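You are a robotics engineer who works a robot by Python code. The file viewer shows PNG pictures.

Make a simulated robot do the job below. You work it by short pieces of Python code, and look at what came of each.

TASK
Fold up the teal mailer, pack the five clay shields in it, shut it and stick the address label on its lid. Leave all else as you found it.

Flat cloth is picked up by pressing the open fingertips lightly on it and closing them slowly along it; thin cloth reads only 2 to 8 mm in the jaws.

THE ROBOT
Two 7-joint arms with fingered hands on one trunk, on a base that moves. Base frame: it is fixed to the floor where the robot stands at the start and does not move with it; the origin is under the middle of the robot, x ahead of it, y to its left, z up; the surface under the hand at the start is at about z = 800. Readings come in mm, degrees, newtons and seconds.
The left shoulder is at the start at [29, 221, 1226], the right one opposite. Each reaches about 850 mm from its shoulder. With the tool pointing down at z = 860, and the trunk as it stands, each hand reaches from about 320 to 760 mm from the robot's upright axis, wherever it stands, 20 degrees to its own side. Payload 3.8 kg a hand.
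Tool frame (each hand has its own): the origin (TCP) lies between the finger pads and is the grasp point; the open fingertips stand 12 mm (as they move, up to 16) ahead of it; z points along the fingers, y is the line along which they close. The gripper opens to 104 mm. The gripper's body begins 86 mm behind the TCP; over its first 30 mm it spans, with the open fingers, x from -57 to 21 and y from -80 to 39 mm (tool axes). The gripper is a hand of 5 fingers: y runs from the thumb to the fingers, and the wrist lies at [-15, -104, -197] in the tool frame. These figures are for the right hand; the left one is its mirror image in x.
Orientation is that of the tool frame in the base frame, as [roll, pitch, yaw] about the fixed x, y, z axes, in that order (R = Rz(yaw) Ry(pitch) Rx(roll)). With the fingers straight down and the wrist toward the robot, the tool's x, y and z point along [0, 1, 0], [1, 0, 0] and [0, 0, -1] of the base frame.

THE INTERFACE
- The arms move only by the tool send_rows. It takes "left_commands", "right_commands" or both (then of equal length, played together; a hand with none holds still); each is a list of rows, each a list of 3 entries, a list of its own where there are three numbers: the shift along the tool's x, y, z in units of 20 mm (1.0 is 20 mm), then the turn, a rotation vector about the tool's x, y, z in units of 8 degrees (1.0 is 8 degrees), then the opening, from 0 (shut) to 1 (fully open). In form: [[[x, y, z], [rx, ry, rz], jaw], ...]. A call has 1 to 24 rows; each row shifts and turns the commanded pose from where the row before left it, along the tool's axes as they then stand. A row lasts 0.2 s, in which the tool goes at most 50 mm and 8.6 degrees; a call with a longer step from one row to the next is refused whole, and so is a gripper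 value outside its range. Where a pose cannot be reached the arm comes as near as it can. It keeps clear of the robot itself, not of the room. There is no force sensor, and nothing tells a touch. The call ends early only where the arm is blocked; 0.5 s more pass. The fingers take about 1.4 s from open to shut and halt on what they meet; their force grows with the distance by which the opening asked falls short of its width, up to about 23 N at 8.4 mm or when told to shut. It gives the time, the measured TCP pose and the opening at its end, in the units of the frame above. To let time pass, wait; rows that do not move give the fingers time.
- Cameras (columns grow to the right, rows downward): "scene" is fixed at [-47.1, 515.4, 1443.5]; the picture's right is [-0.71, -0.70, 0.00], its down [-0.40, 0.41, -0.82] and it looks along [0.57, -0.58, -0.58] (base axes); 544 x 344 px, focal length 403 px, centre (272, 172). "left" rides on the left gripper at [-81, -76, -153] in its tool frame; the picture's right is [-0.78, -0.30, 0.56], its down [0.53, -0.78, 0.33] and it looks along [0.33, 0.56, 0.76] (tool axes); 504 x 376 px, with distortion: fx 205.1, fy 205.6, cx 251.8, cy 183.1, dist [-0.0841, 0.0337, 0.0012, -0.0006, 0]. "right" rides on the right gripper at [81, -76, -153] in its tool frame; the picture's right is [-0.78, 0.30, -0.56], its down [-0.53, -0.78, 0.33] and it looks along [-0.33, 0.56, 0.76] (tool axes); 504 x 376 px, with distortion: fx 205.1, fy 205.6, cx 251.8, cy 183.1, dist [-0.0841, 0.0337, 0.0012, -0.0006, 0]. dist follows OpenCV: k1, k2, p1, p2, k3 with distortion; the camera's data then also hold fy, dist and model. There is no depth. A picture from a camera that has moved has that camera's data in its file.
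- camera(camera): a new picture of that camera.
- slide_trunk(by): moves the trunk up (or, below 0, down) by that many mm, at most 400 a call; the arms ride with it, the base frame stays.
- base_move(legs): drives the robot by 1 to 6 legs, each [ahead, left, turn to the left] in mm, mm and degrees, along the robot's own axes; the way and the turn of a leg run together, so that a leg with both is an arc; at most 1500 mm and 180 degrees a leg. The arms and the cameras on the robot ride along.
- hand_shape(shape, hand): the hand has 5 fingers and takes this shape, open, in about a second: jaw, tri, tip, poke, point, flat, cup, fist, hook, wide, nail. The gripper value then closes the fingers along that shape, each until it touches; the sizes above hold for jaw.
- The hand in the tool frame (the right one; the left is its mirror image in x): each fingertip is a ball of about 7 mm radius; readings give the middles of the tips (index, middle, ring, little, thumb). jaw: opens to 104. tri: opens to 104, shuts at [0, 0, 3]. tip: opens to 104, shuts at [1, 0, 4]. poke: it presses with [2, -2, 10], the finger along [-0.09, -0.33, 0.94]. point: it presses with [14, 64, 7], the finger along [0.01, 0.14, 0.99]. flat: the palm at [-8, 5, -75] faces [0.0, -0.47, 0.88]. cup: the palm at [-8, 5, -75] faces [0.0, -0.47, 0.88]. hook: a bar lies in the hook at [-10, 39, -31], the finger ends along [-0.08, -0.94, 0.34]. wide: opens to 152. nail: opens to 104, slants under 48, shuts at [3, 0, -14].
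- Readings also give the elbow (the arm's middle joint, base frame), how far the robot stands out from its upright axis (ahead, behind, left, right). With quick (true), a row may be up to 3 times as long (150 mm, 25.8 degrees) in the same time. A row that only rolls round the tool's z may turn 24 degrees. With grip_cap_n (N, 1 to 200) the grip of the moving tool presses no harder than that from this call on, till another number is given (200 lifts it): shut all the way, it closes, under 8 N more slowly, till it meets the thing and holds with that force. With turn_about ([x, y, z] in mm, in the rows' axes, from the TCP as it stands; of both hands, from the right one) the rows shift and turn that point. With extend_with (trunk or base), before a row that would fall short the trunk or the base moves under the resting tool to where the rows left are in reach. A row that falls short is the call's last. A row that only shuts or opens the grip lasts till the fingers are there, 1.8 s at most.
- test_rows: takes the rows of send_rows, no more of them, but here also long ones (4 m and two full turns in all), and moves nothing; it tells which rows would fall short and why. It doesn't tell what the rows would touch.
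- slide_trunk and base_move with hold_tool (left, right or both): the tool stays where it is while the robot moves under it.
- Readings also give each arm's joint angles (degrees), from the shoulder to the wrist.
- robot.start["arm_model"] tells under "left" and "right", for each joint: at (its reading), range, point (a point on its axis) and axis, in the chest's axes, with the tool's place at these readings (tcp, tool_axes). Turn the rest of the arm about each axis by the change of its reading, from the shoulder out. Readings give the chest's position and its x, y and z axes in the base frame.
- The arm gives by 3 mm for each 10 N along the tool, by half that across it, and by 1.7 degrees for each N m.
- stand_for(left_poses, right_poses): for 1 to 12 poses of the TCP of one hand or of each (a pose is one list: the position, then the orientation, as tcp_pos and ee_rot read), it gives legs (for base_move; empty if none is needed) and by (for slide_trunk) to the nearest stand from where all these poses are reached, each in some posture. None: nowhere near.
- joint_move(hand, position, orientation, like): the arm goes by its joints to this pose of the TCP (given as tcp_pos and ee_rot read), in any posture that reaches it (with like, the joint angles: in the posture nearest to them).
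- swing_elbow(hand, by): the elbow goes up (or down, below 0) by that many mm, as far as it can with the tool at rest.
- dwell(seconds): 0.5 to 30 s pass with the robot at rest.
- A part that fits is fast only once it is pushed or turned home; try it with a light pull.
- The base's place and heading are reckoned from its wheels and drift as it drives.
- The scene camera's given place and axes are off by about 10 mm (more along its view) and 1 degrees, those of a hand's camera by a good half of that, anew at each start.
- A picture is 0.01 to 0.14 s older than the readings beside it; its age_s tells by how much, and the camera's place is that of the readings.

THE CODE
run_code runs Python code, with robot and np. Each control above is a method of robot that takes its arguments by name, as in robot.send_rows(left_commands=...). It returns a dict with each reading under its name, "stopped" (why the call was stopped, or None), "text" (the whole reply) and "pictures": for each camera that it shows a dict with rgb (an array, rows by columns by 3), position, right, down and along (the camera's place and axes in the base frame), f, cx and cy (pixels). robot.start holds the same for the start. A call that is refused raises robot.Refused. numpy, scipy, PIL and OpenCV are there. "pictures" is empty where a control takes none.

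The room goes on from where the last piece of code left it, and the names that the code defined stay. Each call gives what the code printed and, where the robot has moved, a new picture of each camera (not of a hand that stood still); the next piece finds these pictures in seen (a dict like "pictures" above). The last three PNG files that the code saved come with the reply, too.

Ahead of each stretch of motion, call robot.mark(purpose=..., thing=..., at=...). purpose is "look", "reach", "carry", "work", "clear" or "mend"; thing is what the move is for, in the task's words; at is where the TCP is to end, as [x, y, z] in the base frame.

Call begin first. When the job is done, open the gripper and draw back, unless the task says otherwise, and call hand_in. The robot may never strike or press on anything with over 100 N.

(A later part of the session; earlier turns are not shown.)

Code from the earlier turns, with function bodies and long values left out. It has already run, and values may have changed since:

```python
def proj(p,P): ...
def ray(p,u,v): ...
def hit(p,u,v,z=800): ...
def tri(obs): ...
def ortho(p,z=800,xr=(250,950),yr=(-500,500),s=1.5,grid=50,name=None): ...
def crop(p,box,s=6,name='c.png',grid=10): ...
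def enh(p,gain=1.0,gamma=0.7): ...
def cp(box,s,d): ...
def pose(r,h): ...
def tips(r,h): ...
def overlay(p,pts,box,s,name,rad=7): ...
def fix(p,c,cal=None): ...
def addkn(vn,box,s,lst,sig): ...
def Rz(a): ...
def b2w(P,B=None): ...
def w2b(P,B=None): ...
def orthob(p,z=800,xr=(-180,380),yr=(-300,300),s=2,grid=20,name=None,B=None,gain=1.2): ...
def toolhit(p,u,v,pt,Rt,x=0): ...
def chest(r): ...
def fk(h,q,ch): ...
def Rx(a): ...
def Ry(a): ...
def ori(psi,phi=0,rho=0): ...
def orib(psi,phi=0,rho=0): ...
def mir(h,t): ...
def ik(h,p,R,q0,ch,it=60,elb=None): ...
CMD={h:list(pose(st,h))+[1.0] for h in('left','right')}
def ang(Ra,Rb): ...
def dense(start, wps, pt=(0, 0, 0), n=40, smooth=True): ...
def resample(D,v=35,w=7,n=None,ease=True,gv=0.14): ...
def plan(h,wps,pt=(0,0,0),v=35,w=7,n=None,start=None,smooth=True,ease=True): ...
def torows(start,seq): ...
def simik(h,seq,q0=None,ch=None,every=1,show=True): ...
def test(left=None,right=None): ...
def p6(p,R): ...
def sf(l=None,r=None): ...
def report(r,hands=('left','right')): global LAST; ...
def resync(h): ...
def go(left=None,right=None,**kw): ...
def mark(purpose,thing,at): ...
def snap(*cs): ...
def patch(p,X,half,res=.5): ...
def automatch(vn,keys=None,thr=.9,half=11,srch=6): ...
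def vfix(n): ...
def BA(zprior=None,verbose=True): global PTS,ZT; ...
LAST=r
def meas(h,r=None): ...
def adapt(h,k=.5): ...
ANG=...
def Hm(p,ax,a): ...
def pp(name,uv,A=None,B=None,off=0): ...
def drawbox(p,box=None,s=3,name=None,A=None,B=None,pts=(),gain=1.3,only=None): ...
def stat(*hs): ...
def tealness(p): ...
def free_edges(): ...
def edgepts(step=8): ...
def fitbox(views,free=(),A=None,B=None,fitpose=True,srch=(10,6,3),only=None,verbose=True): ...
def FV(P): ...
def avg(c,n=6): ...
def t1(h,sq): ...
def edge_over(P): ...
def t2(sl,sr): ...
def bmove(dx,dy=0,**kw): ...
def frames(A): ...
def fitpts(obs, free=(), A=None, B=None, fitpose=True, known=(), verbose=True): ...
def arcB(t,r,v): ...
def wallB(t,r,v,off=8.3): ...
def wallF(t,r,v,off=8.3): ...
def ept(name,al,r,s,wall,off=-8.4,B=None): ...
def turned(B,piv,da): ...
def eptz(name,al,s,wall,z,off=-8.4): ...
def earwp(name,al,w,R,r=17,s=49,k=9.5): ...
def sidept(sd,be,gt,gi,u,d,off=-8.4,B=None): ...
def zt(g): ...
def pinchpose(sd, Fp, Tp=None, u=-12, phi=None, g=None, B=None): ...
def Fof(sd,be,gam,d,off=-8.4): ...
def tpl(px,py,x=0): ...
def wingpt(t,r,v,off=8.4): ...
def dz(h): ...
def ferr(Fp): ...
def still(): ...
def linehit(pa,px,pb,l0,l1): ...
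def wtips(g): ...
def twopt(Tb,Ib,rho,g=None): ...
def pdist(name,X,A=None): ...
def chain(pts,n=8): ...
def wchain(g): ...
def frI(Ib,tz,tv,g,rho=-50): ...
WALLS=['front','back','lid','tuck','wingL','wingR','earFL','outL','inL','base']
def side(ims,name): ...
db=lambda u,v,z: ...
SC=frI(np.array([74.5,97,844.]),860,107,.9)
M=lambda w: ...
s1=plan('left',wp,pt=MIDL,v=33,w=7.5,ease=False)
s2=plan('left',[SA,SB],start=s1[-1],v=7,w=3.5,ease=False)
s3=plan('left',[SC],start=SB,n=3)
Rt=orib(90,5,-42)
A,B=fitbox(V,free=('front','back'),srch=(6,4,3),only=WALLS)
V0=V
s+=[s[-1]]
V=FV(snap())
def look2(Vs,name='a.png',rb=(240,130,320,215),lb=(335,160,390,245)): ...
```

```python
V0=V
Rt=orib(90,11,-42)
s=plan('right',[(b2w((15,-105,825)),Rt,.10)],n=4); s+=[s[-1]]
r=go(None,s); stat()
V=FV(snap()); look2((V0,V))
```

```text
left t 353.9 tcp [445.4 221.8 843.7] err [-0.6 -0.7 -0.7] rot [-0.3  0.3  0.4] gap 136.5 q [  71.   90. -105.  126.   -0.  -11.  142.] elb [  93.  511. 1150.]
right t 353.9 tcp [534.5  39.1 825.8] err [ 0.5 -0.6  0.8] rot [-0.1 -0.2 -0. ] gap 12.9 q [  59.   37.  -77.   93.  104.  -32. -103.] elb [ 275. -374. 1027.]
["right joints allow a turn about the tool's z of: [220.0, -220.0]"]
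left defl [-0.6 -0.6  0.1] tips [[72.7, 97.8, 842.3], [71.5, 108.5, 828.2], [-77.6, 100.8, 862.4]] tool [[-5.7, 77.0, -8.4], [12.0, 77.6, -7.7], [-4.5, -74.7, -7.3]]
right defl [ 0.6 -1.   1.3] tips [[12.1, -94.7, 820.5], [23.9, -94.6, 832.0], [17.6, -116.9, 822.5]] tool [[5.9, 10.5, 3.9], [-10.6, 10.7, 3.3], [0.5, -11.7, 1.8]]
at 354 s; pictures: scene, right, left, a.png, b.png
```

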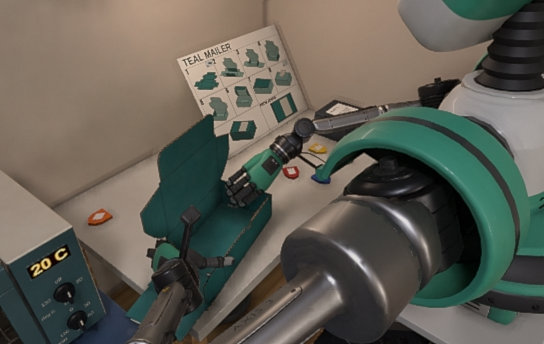

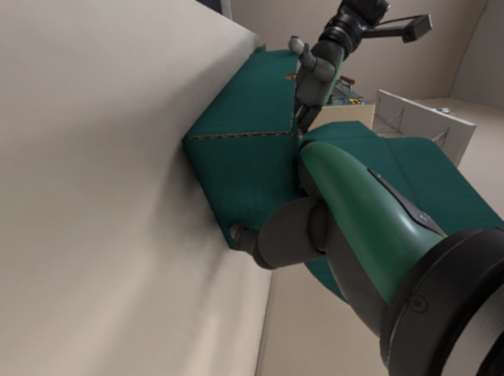

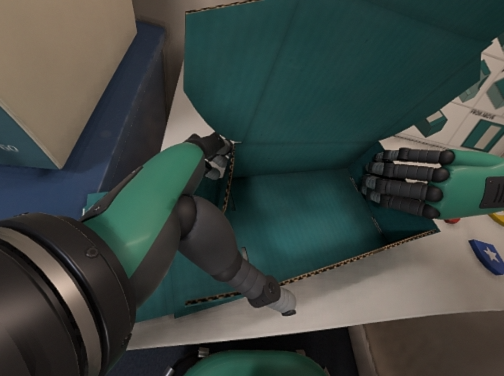

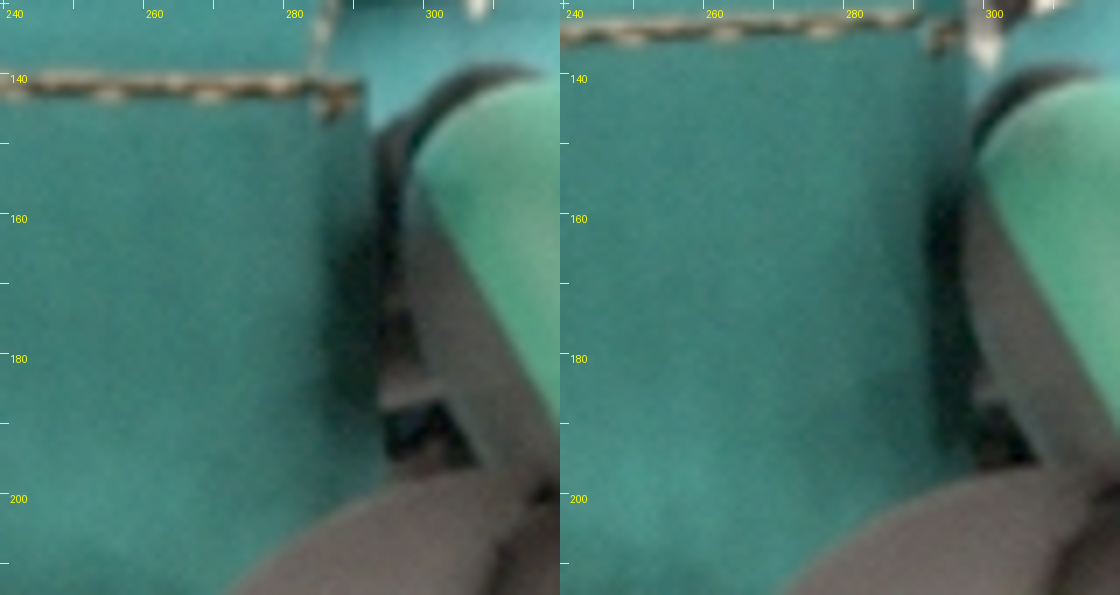

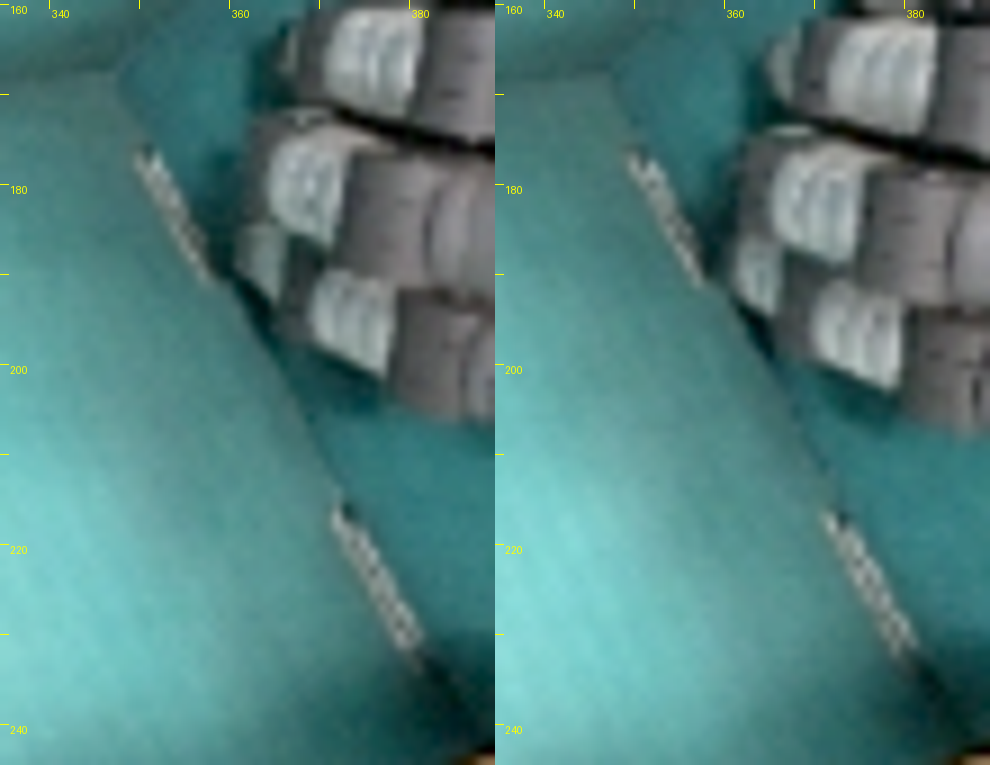

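```python
V0=V
s=plan('right',[(b2w((15,-105,814)),Rt,.10)],n=4); s+=[s[-1]]
r=go(None,s); stat()
V=FV(snap()); look2((V0,V),rb=(255,115,335,200))
```

```text
left t 355.4 tcp [445.1 222.  843.6] err [-0.9 -0.5 -0.8] rot [-0.2  0.2  0.1] gap 140.3 q [  71.   90. -105.  126.   -0.  -11.  142.] elb [  93.  511. 1150.]
right t 355.4 tcp [535.3  39.5 822.9] err [ 1.3 -0.2  8.9] rot [-0.1  0.6 -0.3] gap 12.7 q [  59.   37.  -77.   92.  104.  -32. -103.] elb [ 279. -374. 1022.]
["right joints allow a turn about the tool's z of: [220.0, -220.0]"]
left defl [-0.8 -0.1  0.1] tips [[71.5, 98.1, 842.6], [71.4, 108.4, 828.2], [-82.4, 103.7, 863.8]] tool [[-5.6, 75.9, -8.8], [12.0, 77.6, -7.7], [-3.9, -79.5, -9.5]]
right defl [ 0.6 -0.3  9.1] tips [[11.0, -94.4, 818.9], [25.7, -92.7, 829.2], [20.0, -116.0, 820.8]] tool [[6.6, 11.1, 1.7], [-11.3, 12.5, 4.0], [-1.6, -10.9, 2.1]]
at 355 s; pictures: scene, right, left, a.png, b.png
```

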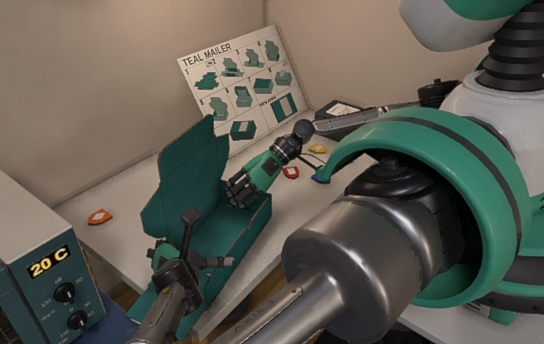

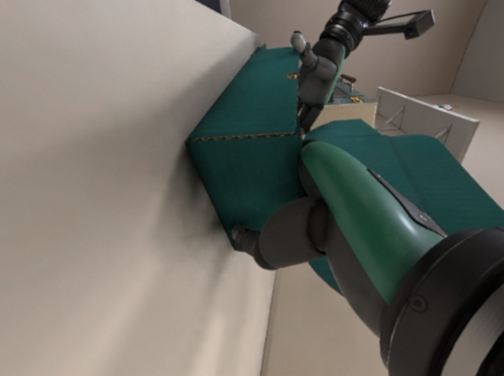

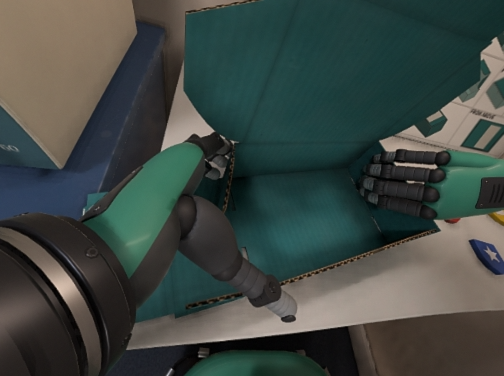

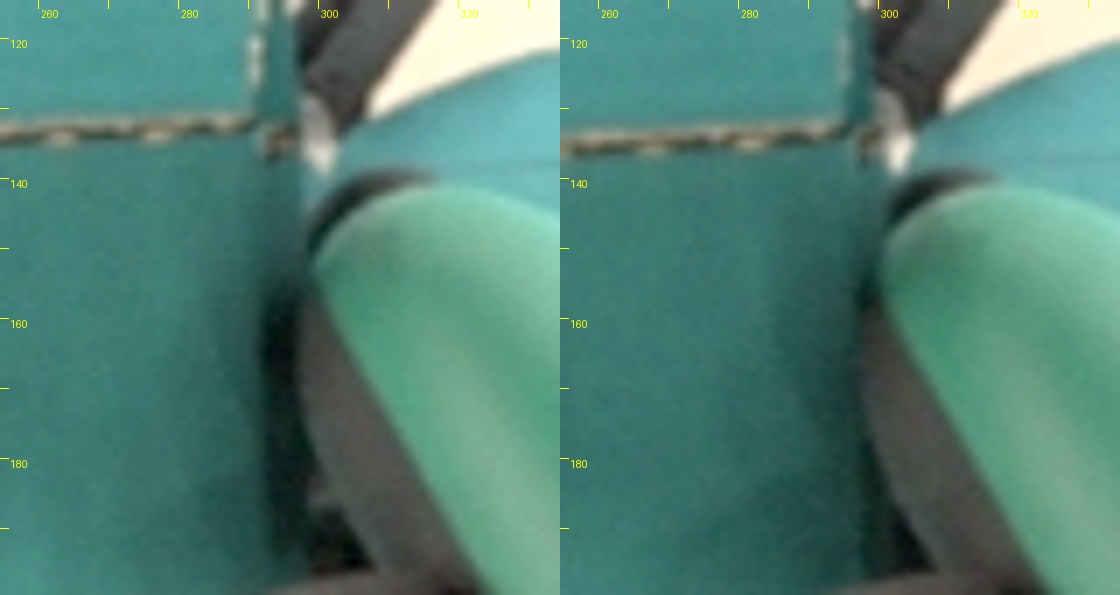

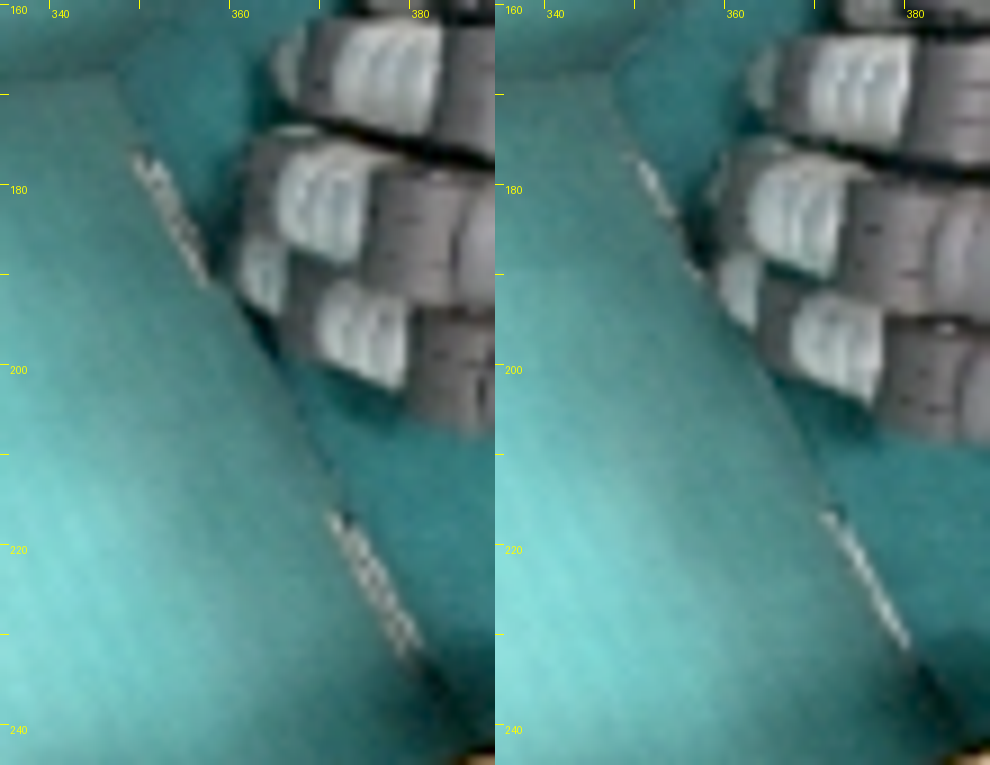

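```python
V0=V
s=plan('right',[(b2w((15,-105,808)),Rt,.07)],n=3); s+=[s[-1]]*2
r=go(None,s); stat()
V=FV(snap()); look2((V0,V),rb=(255,115,335,200))
```

```text
left t 356.9 tcp [445.2 222.  845.6] err [-0.8 -0.5  1.2] rot [-0.1  0.3  0.3] gap 137.1 q [  71.   90. -105.  126.   -1.  -11.  143.] elb [  93.  511. 1150.]
right t 356.9 tcp [534.1  38.8 820.9] err [ 0.1 -0.9 12.9] rot [-0.2  1.1 -0.6] gap 12.3 q [  60.   37.  -78.   92.  106.  -31. -103.] elb [ 278. -371. 1033.]
["right joints allow a turn about the tool's z of: [220.0, -220.0]"]
left defl [-0.6 -0.6  0.5] tips [[71.5, 98.3, 844.6], [71.4, 108.6, 830.2], [-79.4, 102.1, 864.2]] tool [[-5.6, 75.9, -8.8], [12.0, 77.6, -7.7], [-3.7, -76.3, -7.8]]
right defl [ 0.1 -0.9 12.6] tips [[10.8, -96.5, 815.7], [23.2, -95.6, 827.5], [18.2, -115.5, 819.7]] tool [[6.5, 8.9, 3.1], [-10.6, 10.1, 2.4], [-1.9, -10.0, 1.3]]
at 357 s; pictures: scene, left, a.png, b.png
```

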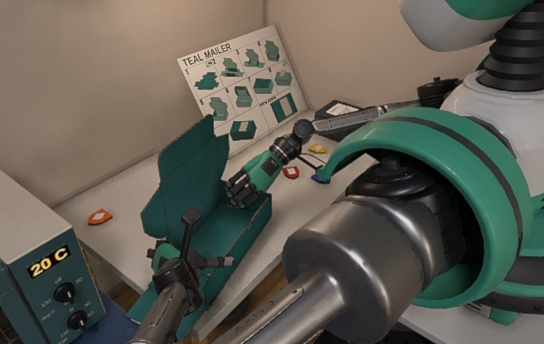

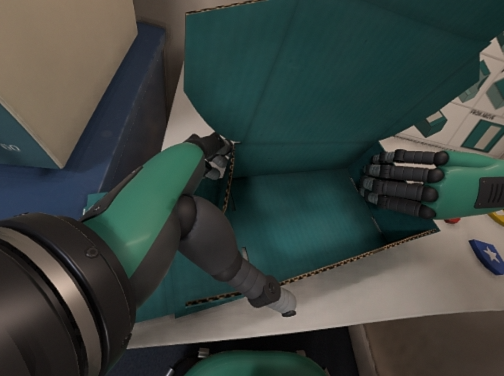

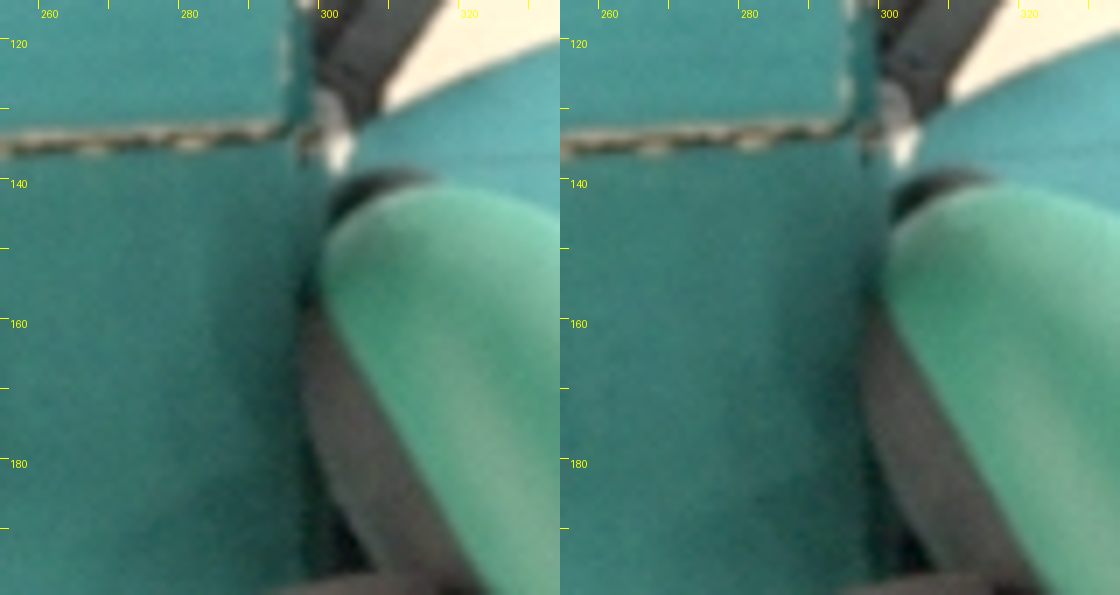

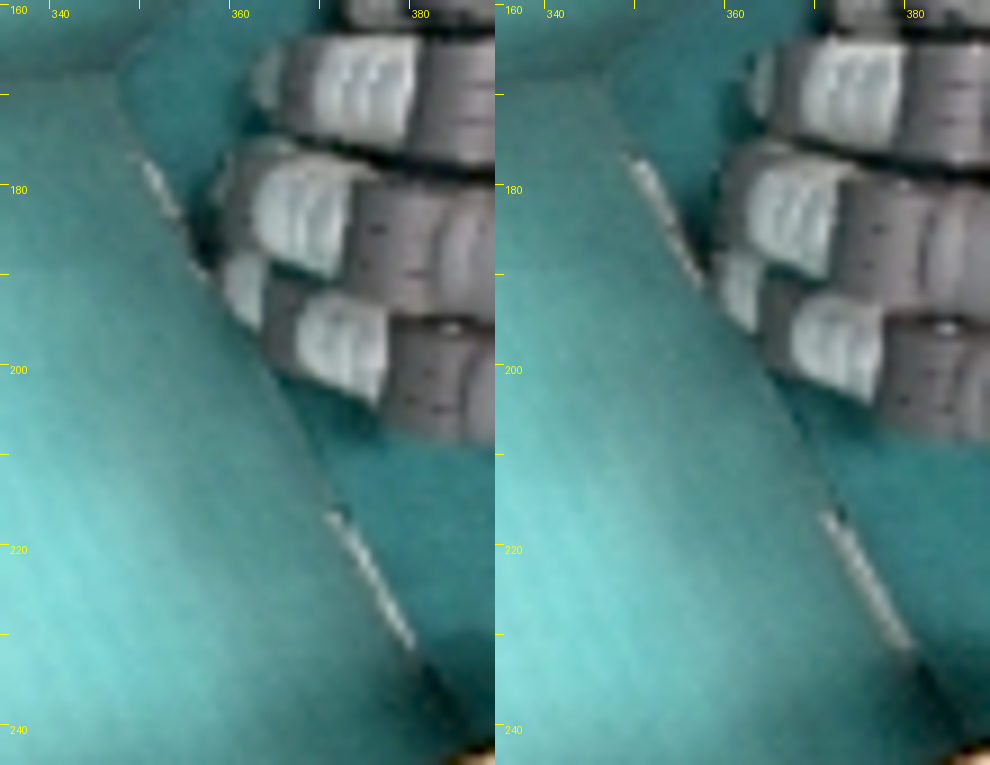

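```python
V0=V
s=plan('right',[(b2w((15,-104,812)),Rt,.22)],n=3)
s+=plan('right',[(b2w((15,-101,834)),orib(90,8,-42),.26)],start=s[-1],n=6); s+=[s[-1]]
mark('work','teal mailer: check that the right tabs hold',s[-1][0])
r=go(None,s); stat()
V=FV(snap()); look2((V0,V),rb=(245,115,335,200))
```

```text
left t 359.3 tcp [445.3 221.4 845.1] err [-0.7 -1.1  0.7] rot [-0.3  0.3  0. ] gap 137.6 q [  71.   90. -105.  126.   -1.  -10.  142.] elb [  93.  511. 1157.]
right t 359.3 tcp [532.1  42.  833.5] err [-0.5 -1.5 -0.5] rot [ 0.3 -0.1  0. ] gap 28.4 q [ 63.  38. -81.  96.  97. -28. -93.] elb [ 282. -380. 1043.]
["right joints allow a turn about the tool's z of: [20.0, -220.0]"]
left defl [-0.8 -1.   1. ] tips [[71.4, 97.4, 844.0], [70.5, 107.2, 830.1], [-78.9, 100.8, 864.7]] tool [[-5.6, 75.9, -8.8], [11.4, 76.7, -7.6], [-5.2, -75.9, -7.6]]
right defl [-0.9 -1.   0.5] tips [[9.8, -80.8, 829.0], [22.3, -81.9, 840.6], [18.0, -124.1, 828.5]] tool [[6.2, 21.1, 3.6], [-10.8, 20.1, 3.2], [0.3, -22.6, 3.2]]
at 359 s; pictures: scene, right, a.png, b.png
```

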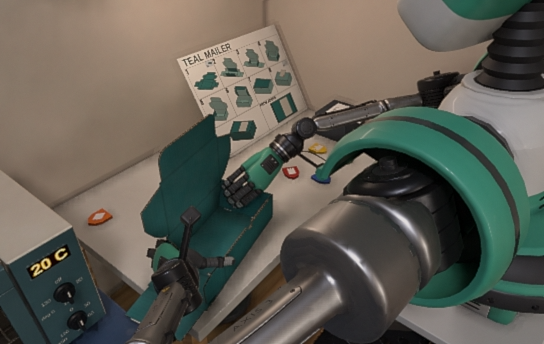

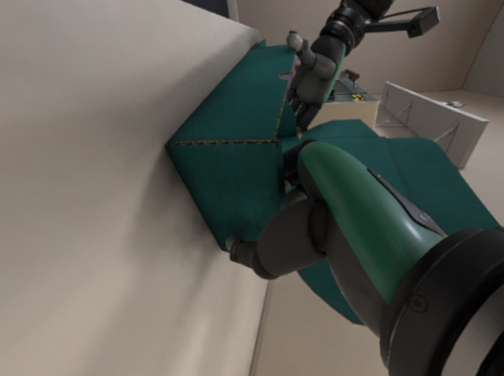

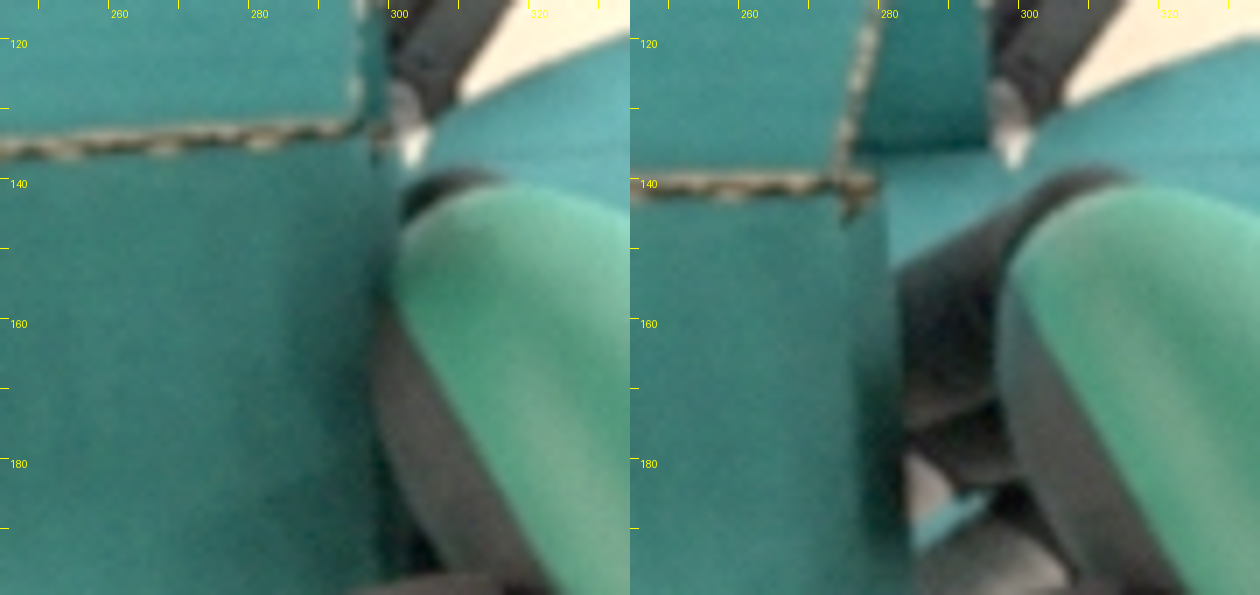

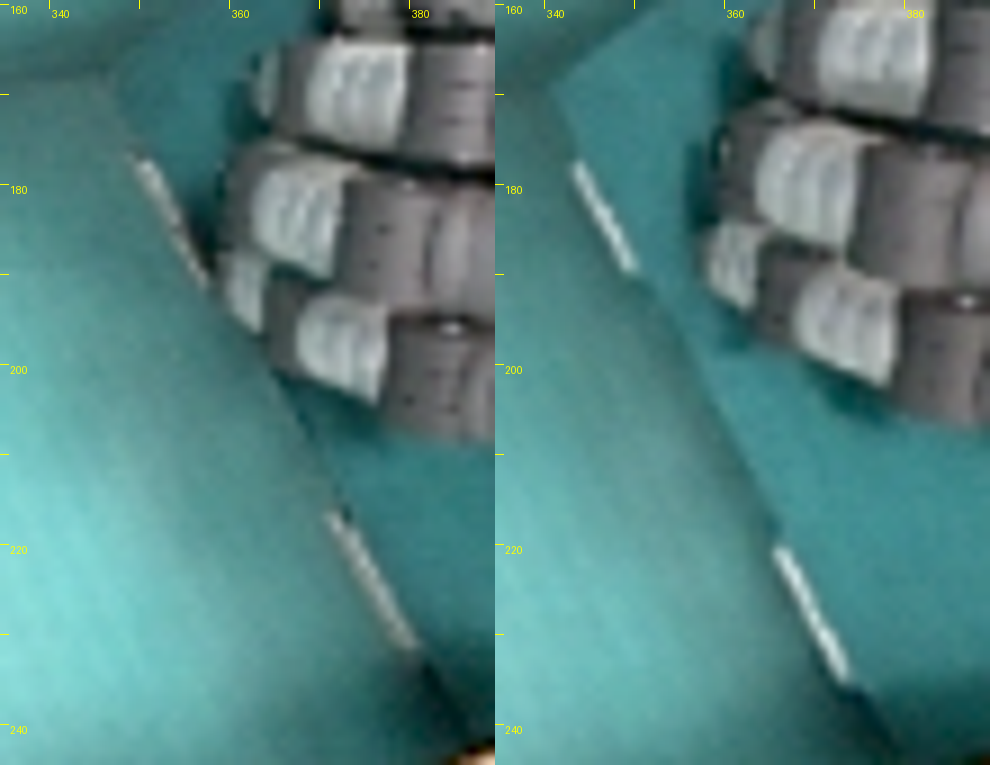

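```python
pR=V[1]; p_,R_=pose(LAST,'right')
c=(pR['position']-p_)@R_; print('cam',c.round(1))
for px in ((305,143),(299,152),(297,162),(297,172),(299,182),(303,192),(308,200)):
    d=ray(pR,*px)@R_
    print(px,[ (c+d*(x-c[0])/d[0]).round(0).tolist() for x in (20,14,8)])
print('MCP',proj(pR,p_+R_@[10,29,-78]),'palm',proj(pR,p_+R_@[-8,5,-75]))
crop(enh(pR,2.4),(270,120,370,230),9,'a.png',grid=10)
crop(enh(pR,2.0),(280,0,380,140),7,'b.png',grid=10)
crop(enh(V0[1],3.5),(280,120,330,205),12,'c.png',grid=5)
```

```text
cam [  72.4  -71.1 -152.6]
(305, 143) [[20.0, 24.0, -87.0], [14.0, 35.0, -79.0], [8.0, 46.0, -72.0]]
(299, 152) [[20.0, 18.0, -83.0], [14.0, 29.0, -75.0], [8.0, 39.0, -67.0]]
(297, 162) [[20.0, 10.0, -83.0], [14.0, 19.0, -75.0], [8.0, 29.0, -67.0]]
(297, 172) [[20.0, 1.0, -85.0], [14.0, 10.0, -78.0], [8.0, 18.0, -70.0]]
(299, 182) [[20.0, -7.0, -89.0], [14.0, 0.0, -81.0], [8.0, 8.0, -74.0]]
(303, 192) [[20.0, -15.0, -93.0], [14.0, -8.0, -86.0], [8.0, -2.0, -79.0]]
(308, 200) [[20.0, -21.0, -97.0], [14.0, -15.0, -91.0], [8.0, -9.0, -84.0]]
MCP [306.60265898 153.28583119] palm [316.71016473 198.62524882]
at 359 s; pictures: a.png, b.png, c.png
```

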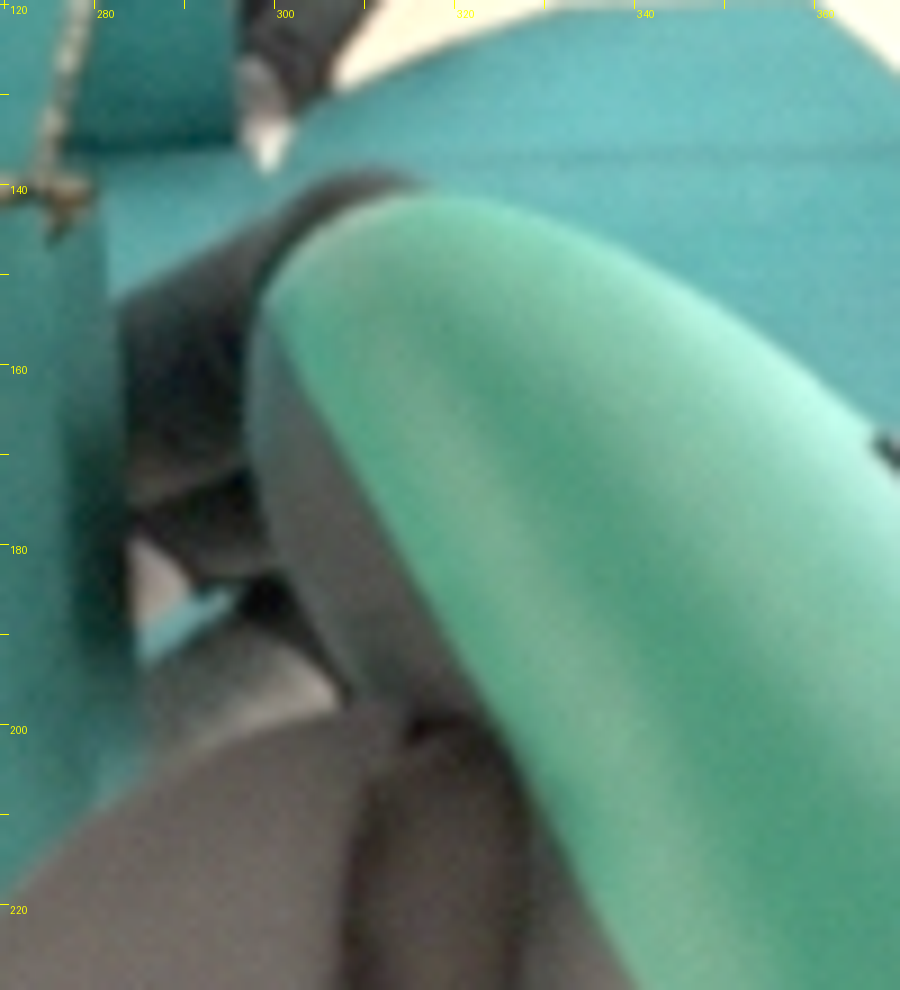

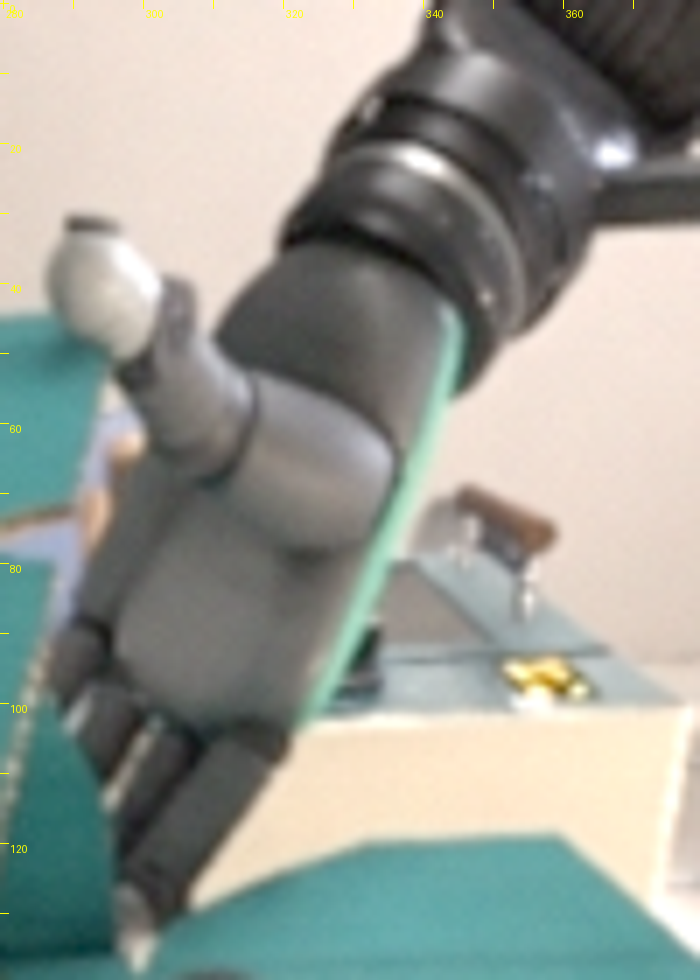

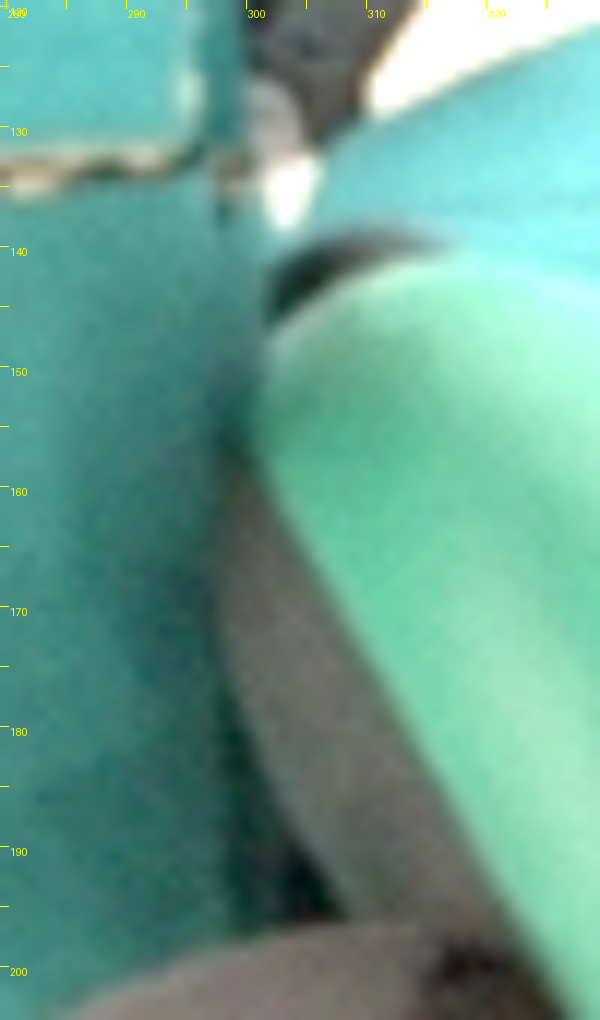

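```python
V0=V
Rt=orib(90,-7,-45); IT=np.array([6,22.6,3.4])
s=plan('right',[(b2w((12,-96.5,826)),Rt,.3)],pt=IT,v=6,w=4); s+=plan('right',[(b2w((12,-96.5,817)),Rt,.3)],pt=IT,start=s[-1],n=3); s+=[s[-1]]
t2(None,s); print(w2b(s[-1][0]))
mark('work','teal mailer: press the right inner wall out and its top down',s[-1][0])
r=go(None,s); stat()
V=FV(snap()); look2((V0,V),rb=(245,125,335,225))
```

```text
9 ['every row is in reach']
[  11.90885105 -118.51718726  825.57643032]
left t 361.3 tcp [445.3 221.4 845. ] err [-0.7 -1.1  0.6] rot [-0.3  0.3  0. ] gap 137.6 q [  71.   90. -105.  126.   -1.  -10.  142.] elb [  92.  515. 1154.]
right t 361.3 tcp [535.9  26.3 825.1] err [ 0.1  0.3 -0.5] rot [-0.1  0.1 -0.1] gap 32.4 q [ 66.  39. -87. 104.  50. -29. -48.] elb [ 287. -383. 1053.]
["right joints allow a turn about the tool's z of: [80.0, -210.0]"]
left defl [-0.5 -0.9  1.1] tips [[71.4, 97.4, 843.9], [70.5, 107.2, 830.0], [-78.9, 100.8, 864.6]] tool [[-5.6, 75.9, -8.8], [11.4, 76.7, -7.6], [-5.2, -75.9, -7.6]]
right defl [-0.1  0.3  0.3] tips [[13.3, -95.7, 816.4], [25.1, -95.4, 828.2], [13.0, -142.4, 825.1]] tool [[5.3, 23.2, 4.2], [-11.4, 23.5, 4.1], [-0.6, -23.9, 3.6]]
at 361 s; pictures: scene, right, a.png, b.png
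```

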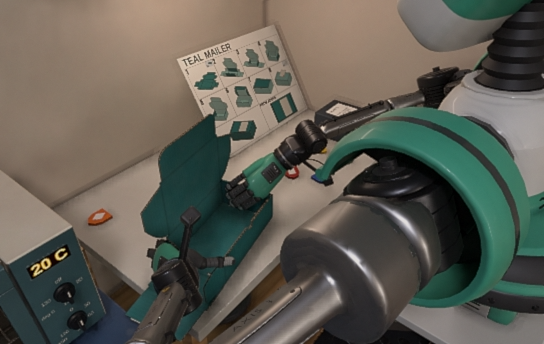

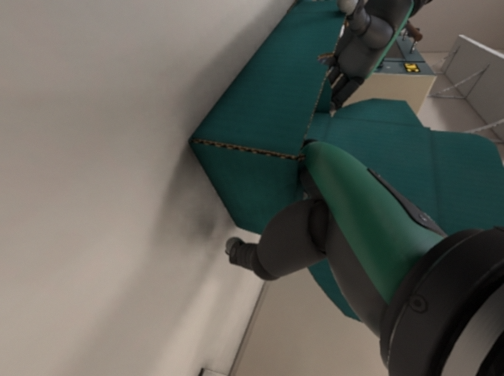

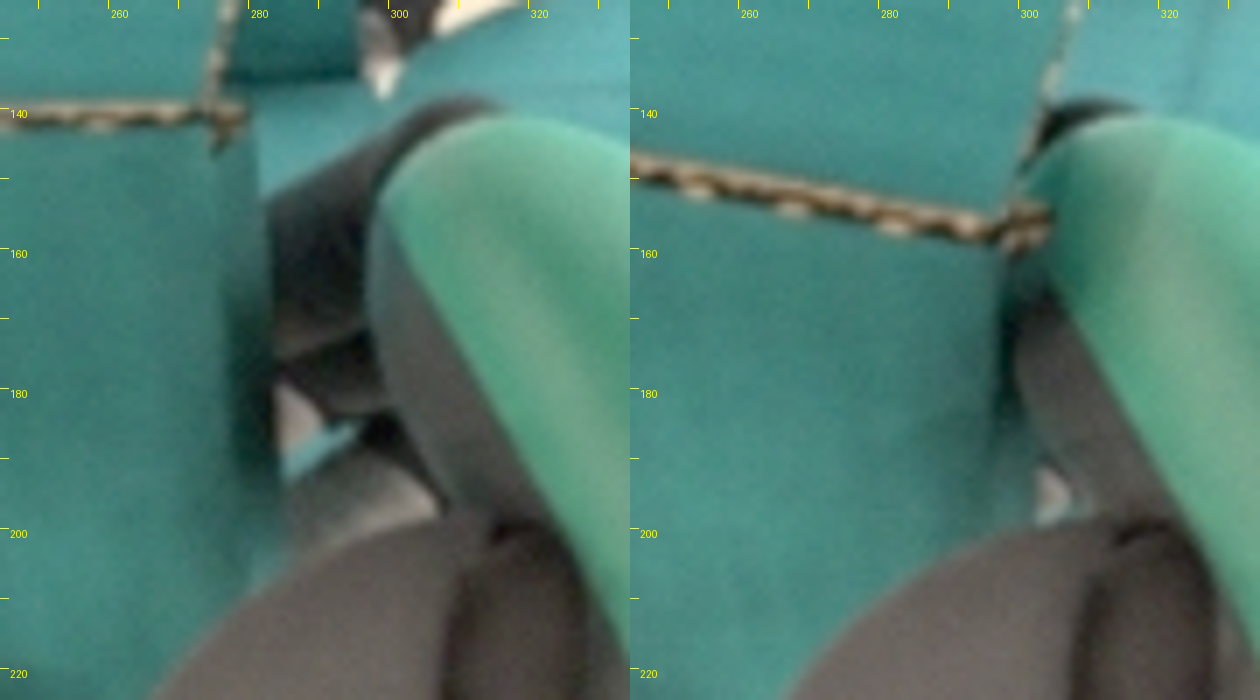

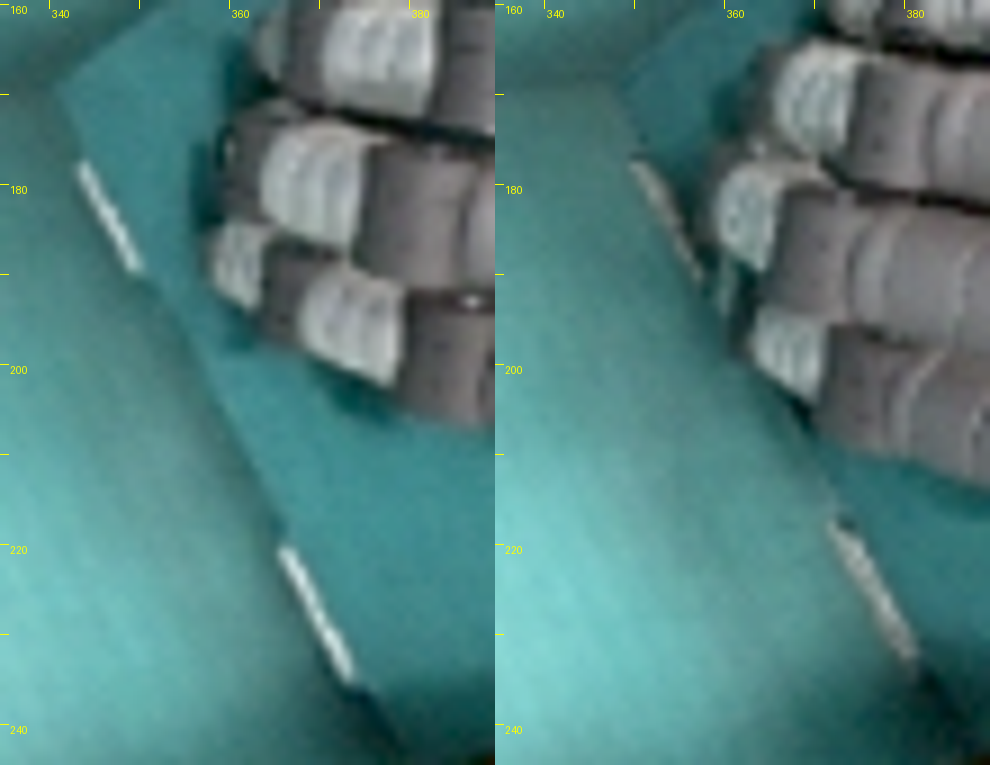

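```python
V0=V; Vun=V
Rt=orib(90,-7,-47)
s=plan('right',[(b2w((14,-96.5,807)),Rt,.3)],pt=IT,n=5); s+=[s[-1]]
r=go(None,s); stat()
V=FV(snap()); look2((V0,V),rb=(260,135,330,215))
```

```text
left t 362.6 tcp [444.9 221.4 845.1] err [-1.1 -1.1  0.7] rot [-0.3  0.3  0. ] gap 137.5 q [  71.   90. -105.  126.   -1.  -10.  142.] elb [  94.  513. 1154.]
right t 362.6 tcp [535.1  28.9 822.6] err [-2.3  2.3  7. ] rot [ 0.1  1.2 -0.1] gap 31.7 q [ 65.  38. -87. 104.  49. -28. -48.] elb [ 286. -380. 1046.]
["right joints allow a turn about the tool's z of: [70.0, -210.0]"]
left defl [-1.  -0.9  0.4] tips [[71.1, 97.5, 844.0], [70.1, 107.3, 830.1], [-79.3, 100.9, 864.7]] tool [[-5.6, 75.9, -8.8], [11.4, 76.7, -7.6], [-5.2, -75.9, -7.6]]
right defl [-1.1  2.5  7. ] tips [[12.9, -94.5, 813.6], [24.8, -94.1, 825.8], [13.1, -139.7, 822.4]] tool [[6.2, 21.6, 4.2], [-10.8, 22.2, 4.2], [-0.6, -23.9, 3.6]]
at 363 s; pictures: scene, right, a.png, b.png
```

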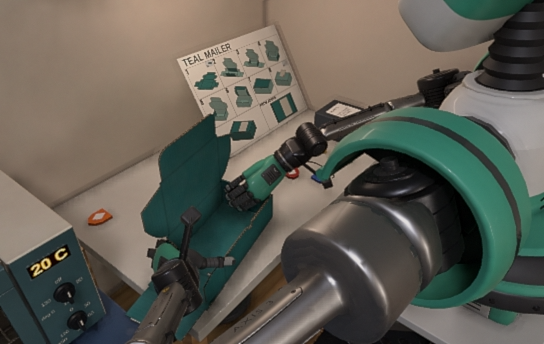

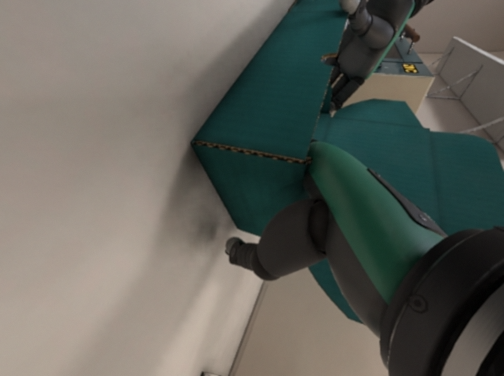

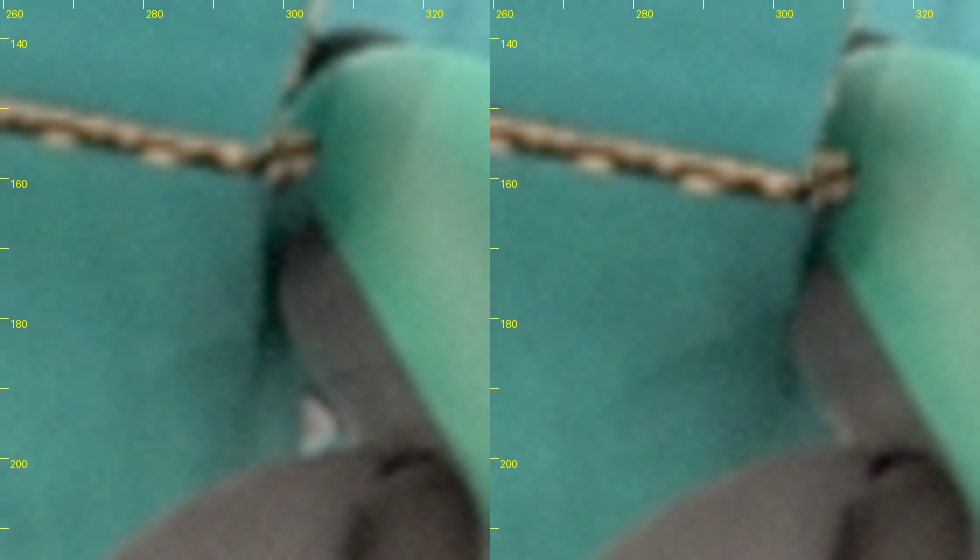

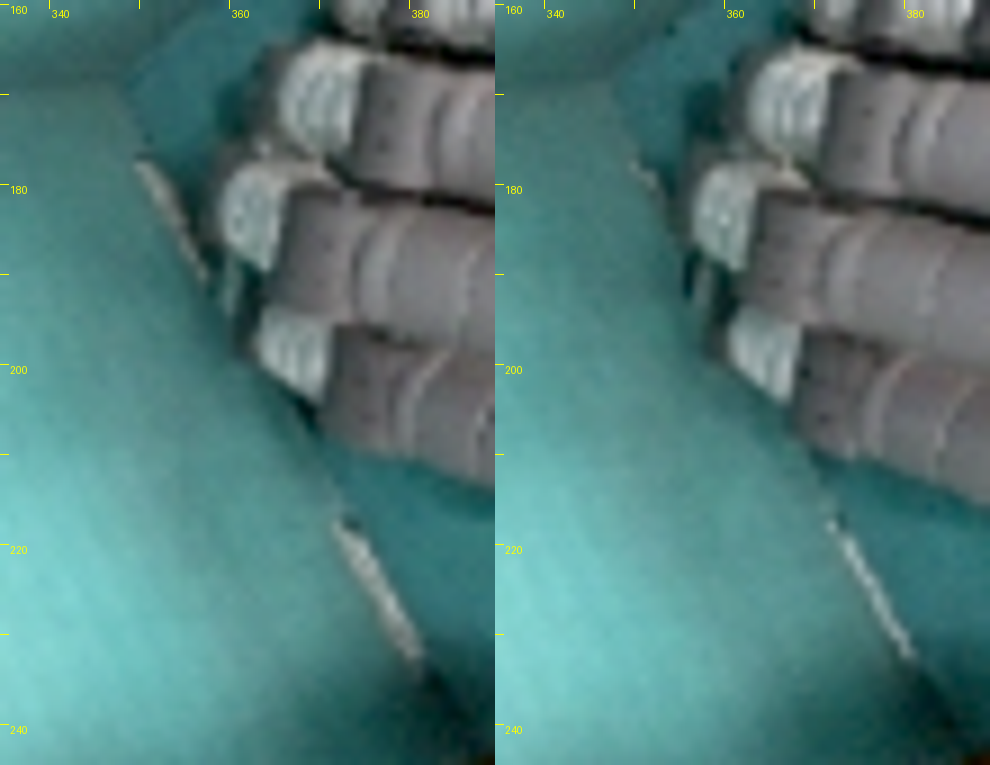

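```python
V0=V; Vp1=V
p,Rt,g=CMD['right']
s=plan('right',[(p+db(0,0,-3),Rt,.17)],n=4); s+=[s[-1]]*4
r=go(None,s); stat()
V=FV(snap()); look2((V0,V),rb=(260,135,330,215))
```

```text
left t 364.9 tcp [444.9 221.6 845.1] err [-1.1 -0.9  0.7] rot [-0.2  0.2 -0. ] gap 137.6 q [  71.   90. -105.  126.   -1.  -11.  143.] elb [  94.  513. 1154.]
right t 364.9 tcp [534.2  30.6 820.2] err [-3.2  4.   7.6] rot [-0.   1.1 -0. ] gap 17.2 q [ 65.  38. -86. 104.  48. -28. -47.] elb [ 283. -378. 1043.]
["right joints allow a turn about the tool's z of: [70.0, -210.0]"]
left defl [-0.8 -0.5  0.3] tips [[71.1, 97.6, 844.2], [68.8, 106.8, 830.4], [-81.0, 102.3, 865.0]] tool [[-5.6, 75.9, -8.8], [11.0, 75.3, -7.0], [-4.7, -77.7, -8.6]]
right defl [-1.1  4.2  8.1] tips [[12.9, -96.2, 811.0], [24.0, -97.3, 824.2], [12.1, -130.4, 818.9]] tool [[6.1, 18.1, 4.9], [-11.1, 17.0, 3.9], [0.8, -16.5, 2.9]]
at 365 s; pictures: scene, right, a.png, b.png
```

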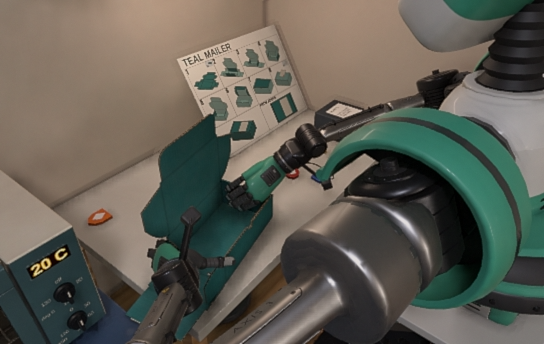

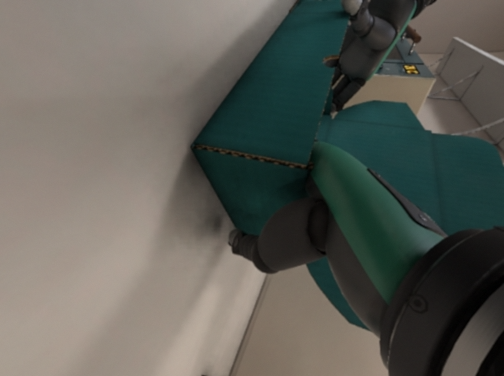

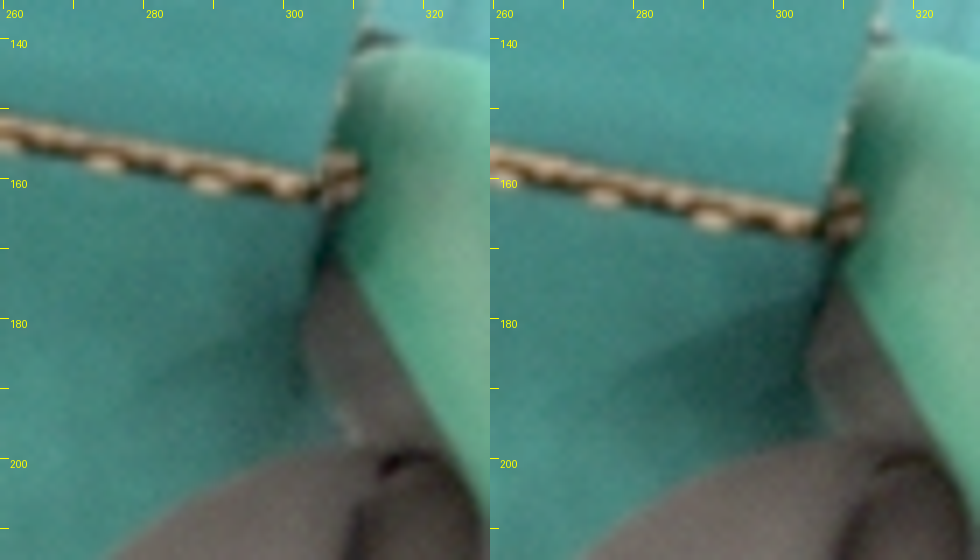

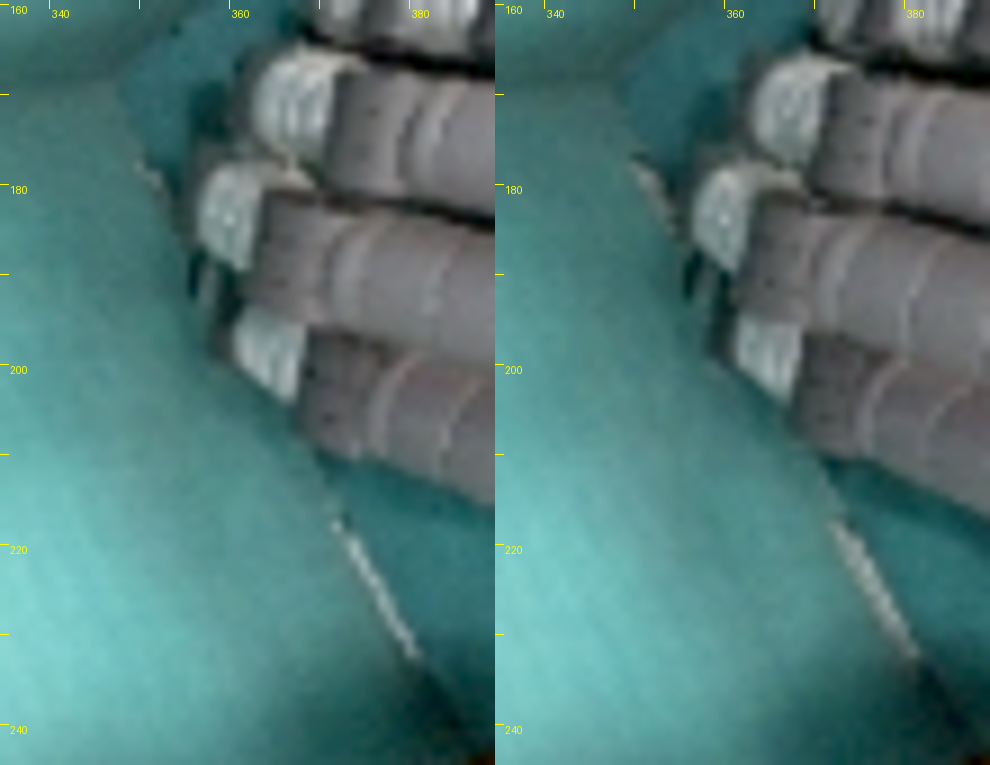

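```python
V0=V; Vp2=V
p,Rt,g=CMD['right']; PA=np.array([17,6,-80.])
pa=p+Rt@PA; print(w2b(pa))
Rt=orib(90,-7,-51)
s=plan('right',[(pa+db(0,1,-2),Rt,.17)],pt=PA,n=3); s+=plan('right',[(pa+db(0,1,-8),Rt,.17)],pt=PA,n=3,start=s[-1]); s+=[s[-1]]
r=go(None,s); stat()
V=FV(snap()); look2((V0,V),rb=(270,135,340,215))
```

```text
[ -55.52178523 -102.81236288  853.78951147]
left t 366.6 tcp [445.2 221.2 845.3] err [-0.8 -1.3  0.9] rot [-0.2  0.2 -0. ] gap 137.6 q [  71.   90. -105.  126.   -1.  -11.  143.] elb [  94.  513. 1154.]
right t 366.6 tcp [535.4  33.4 822.3] err [-4.2  5.  12.8] rot [-0.6  2.5 -0.4] gap 17.8 q [ 62.  38. -85. 104.  44. -27. -46.] elb [ 277. -378. 1038.]
["right joints allow a turn about the tool's z of: [70.0, -210.0]"]
left defl [-1.1 -0.9  0.8] tips [[71.3, 97.1, 844.4], [69.0, 106.3, 830.6], [-80.8, 101.8, 865.2]] tool [[-5.6, 75.9, -8.8], [11.0, 75.3, -7.0], [-4.7, -77.7, -8.6]]
right defl [-2.1  6.1 13. ] tips [[13.9, -96.7, 813.7], [26.2, -97.4, 827.1], [15.3, -129.1, 822.0]] tool [[6.7, 15.2, 3.7], [-11.5, 14.7, 4.0], [-0.7, -17.4, 3.3]]
at 367 s; pictures: scene, a.png, b.png
```

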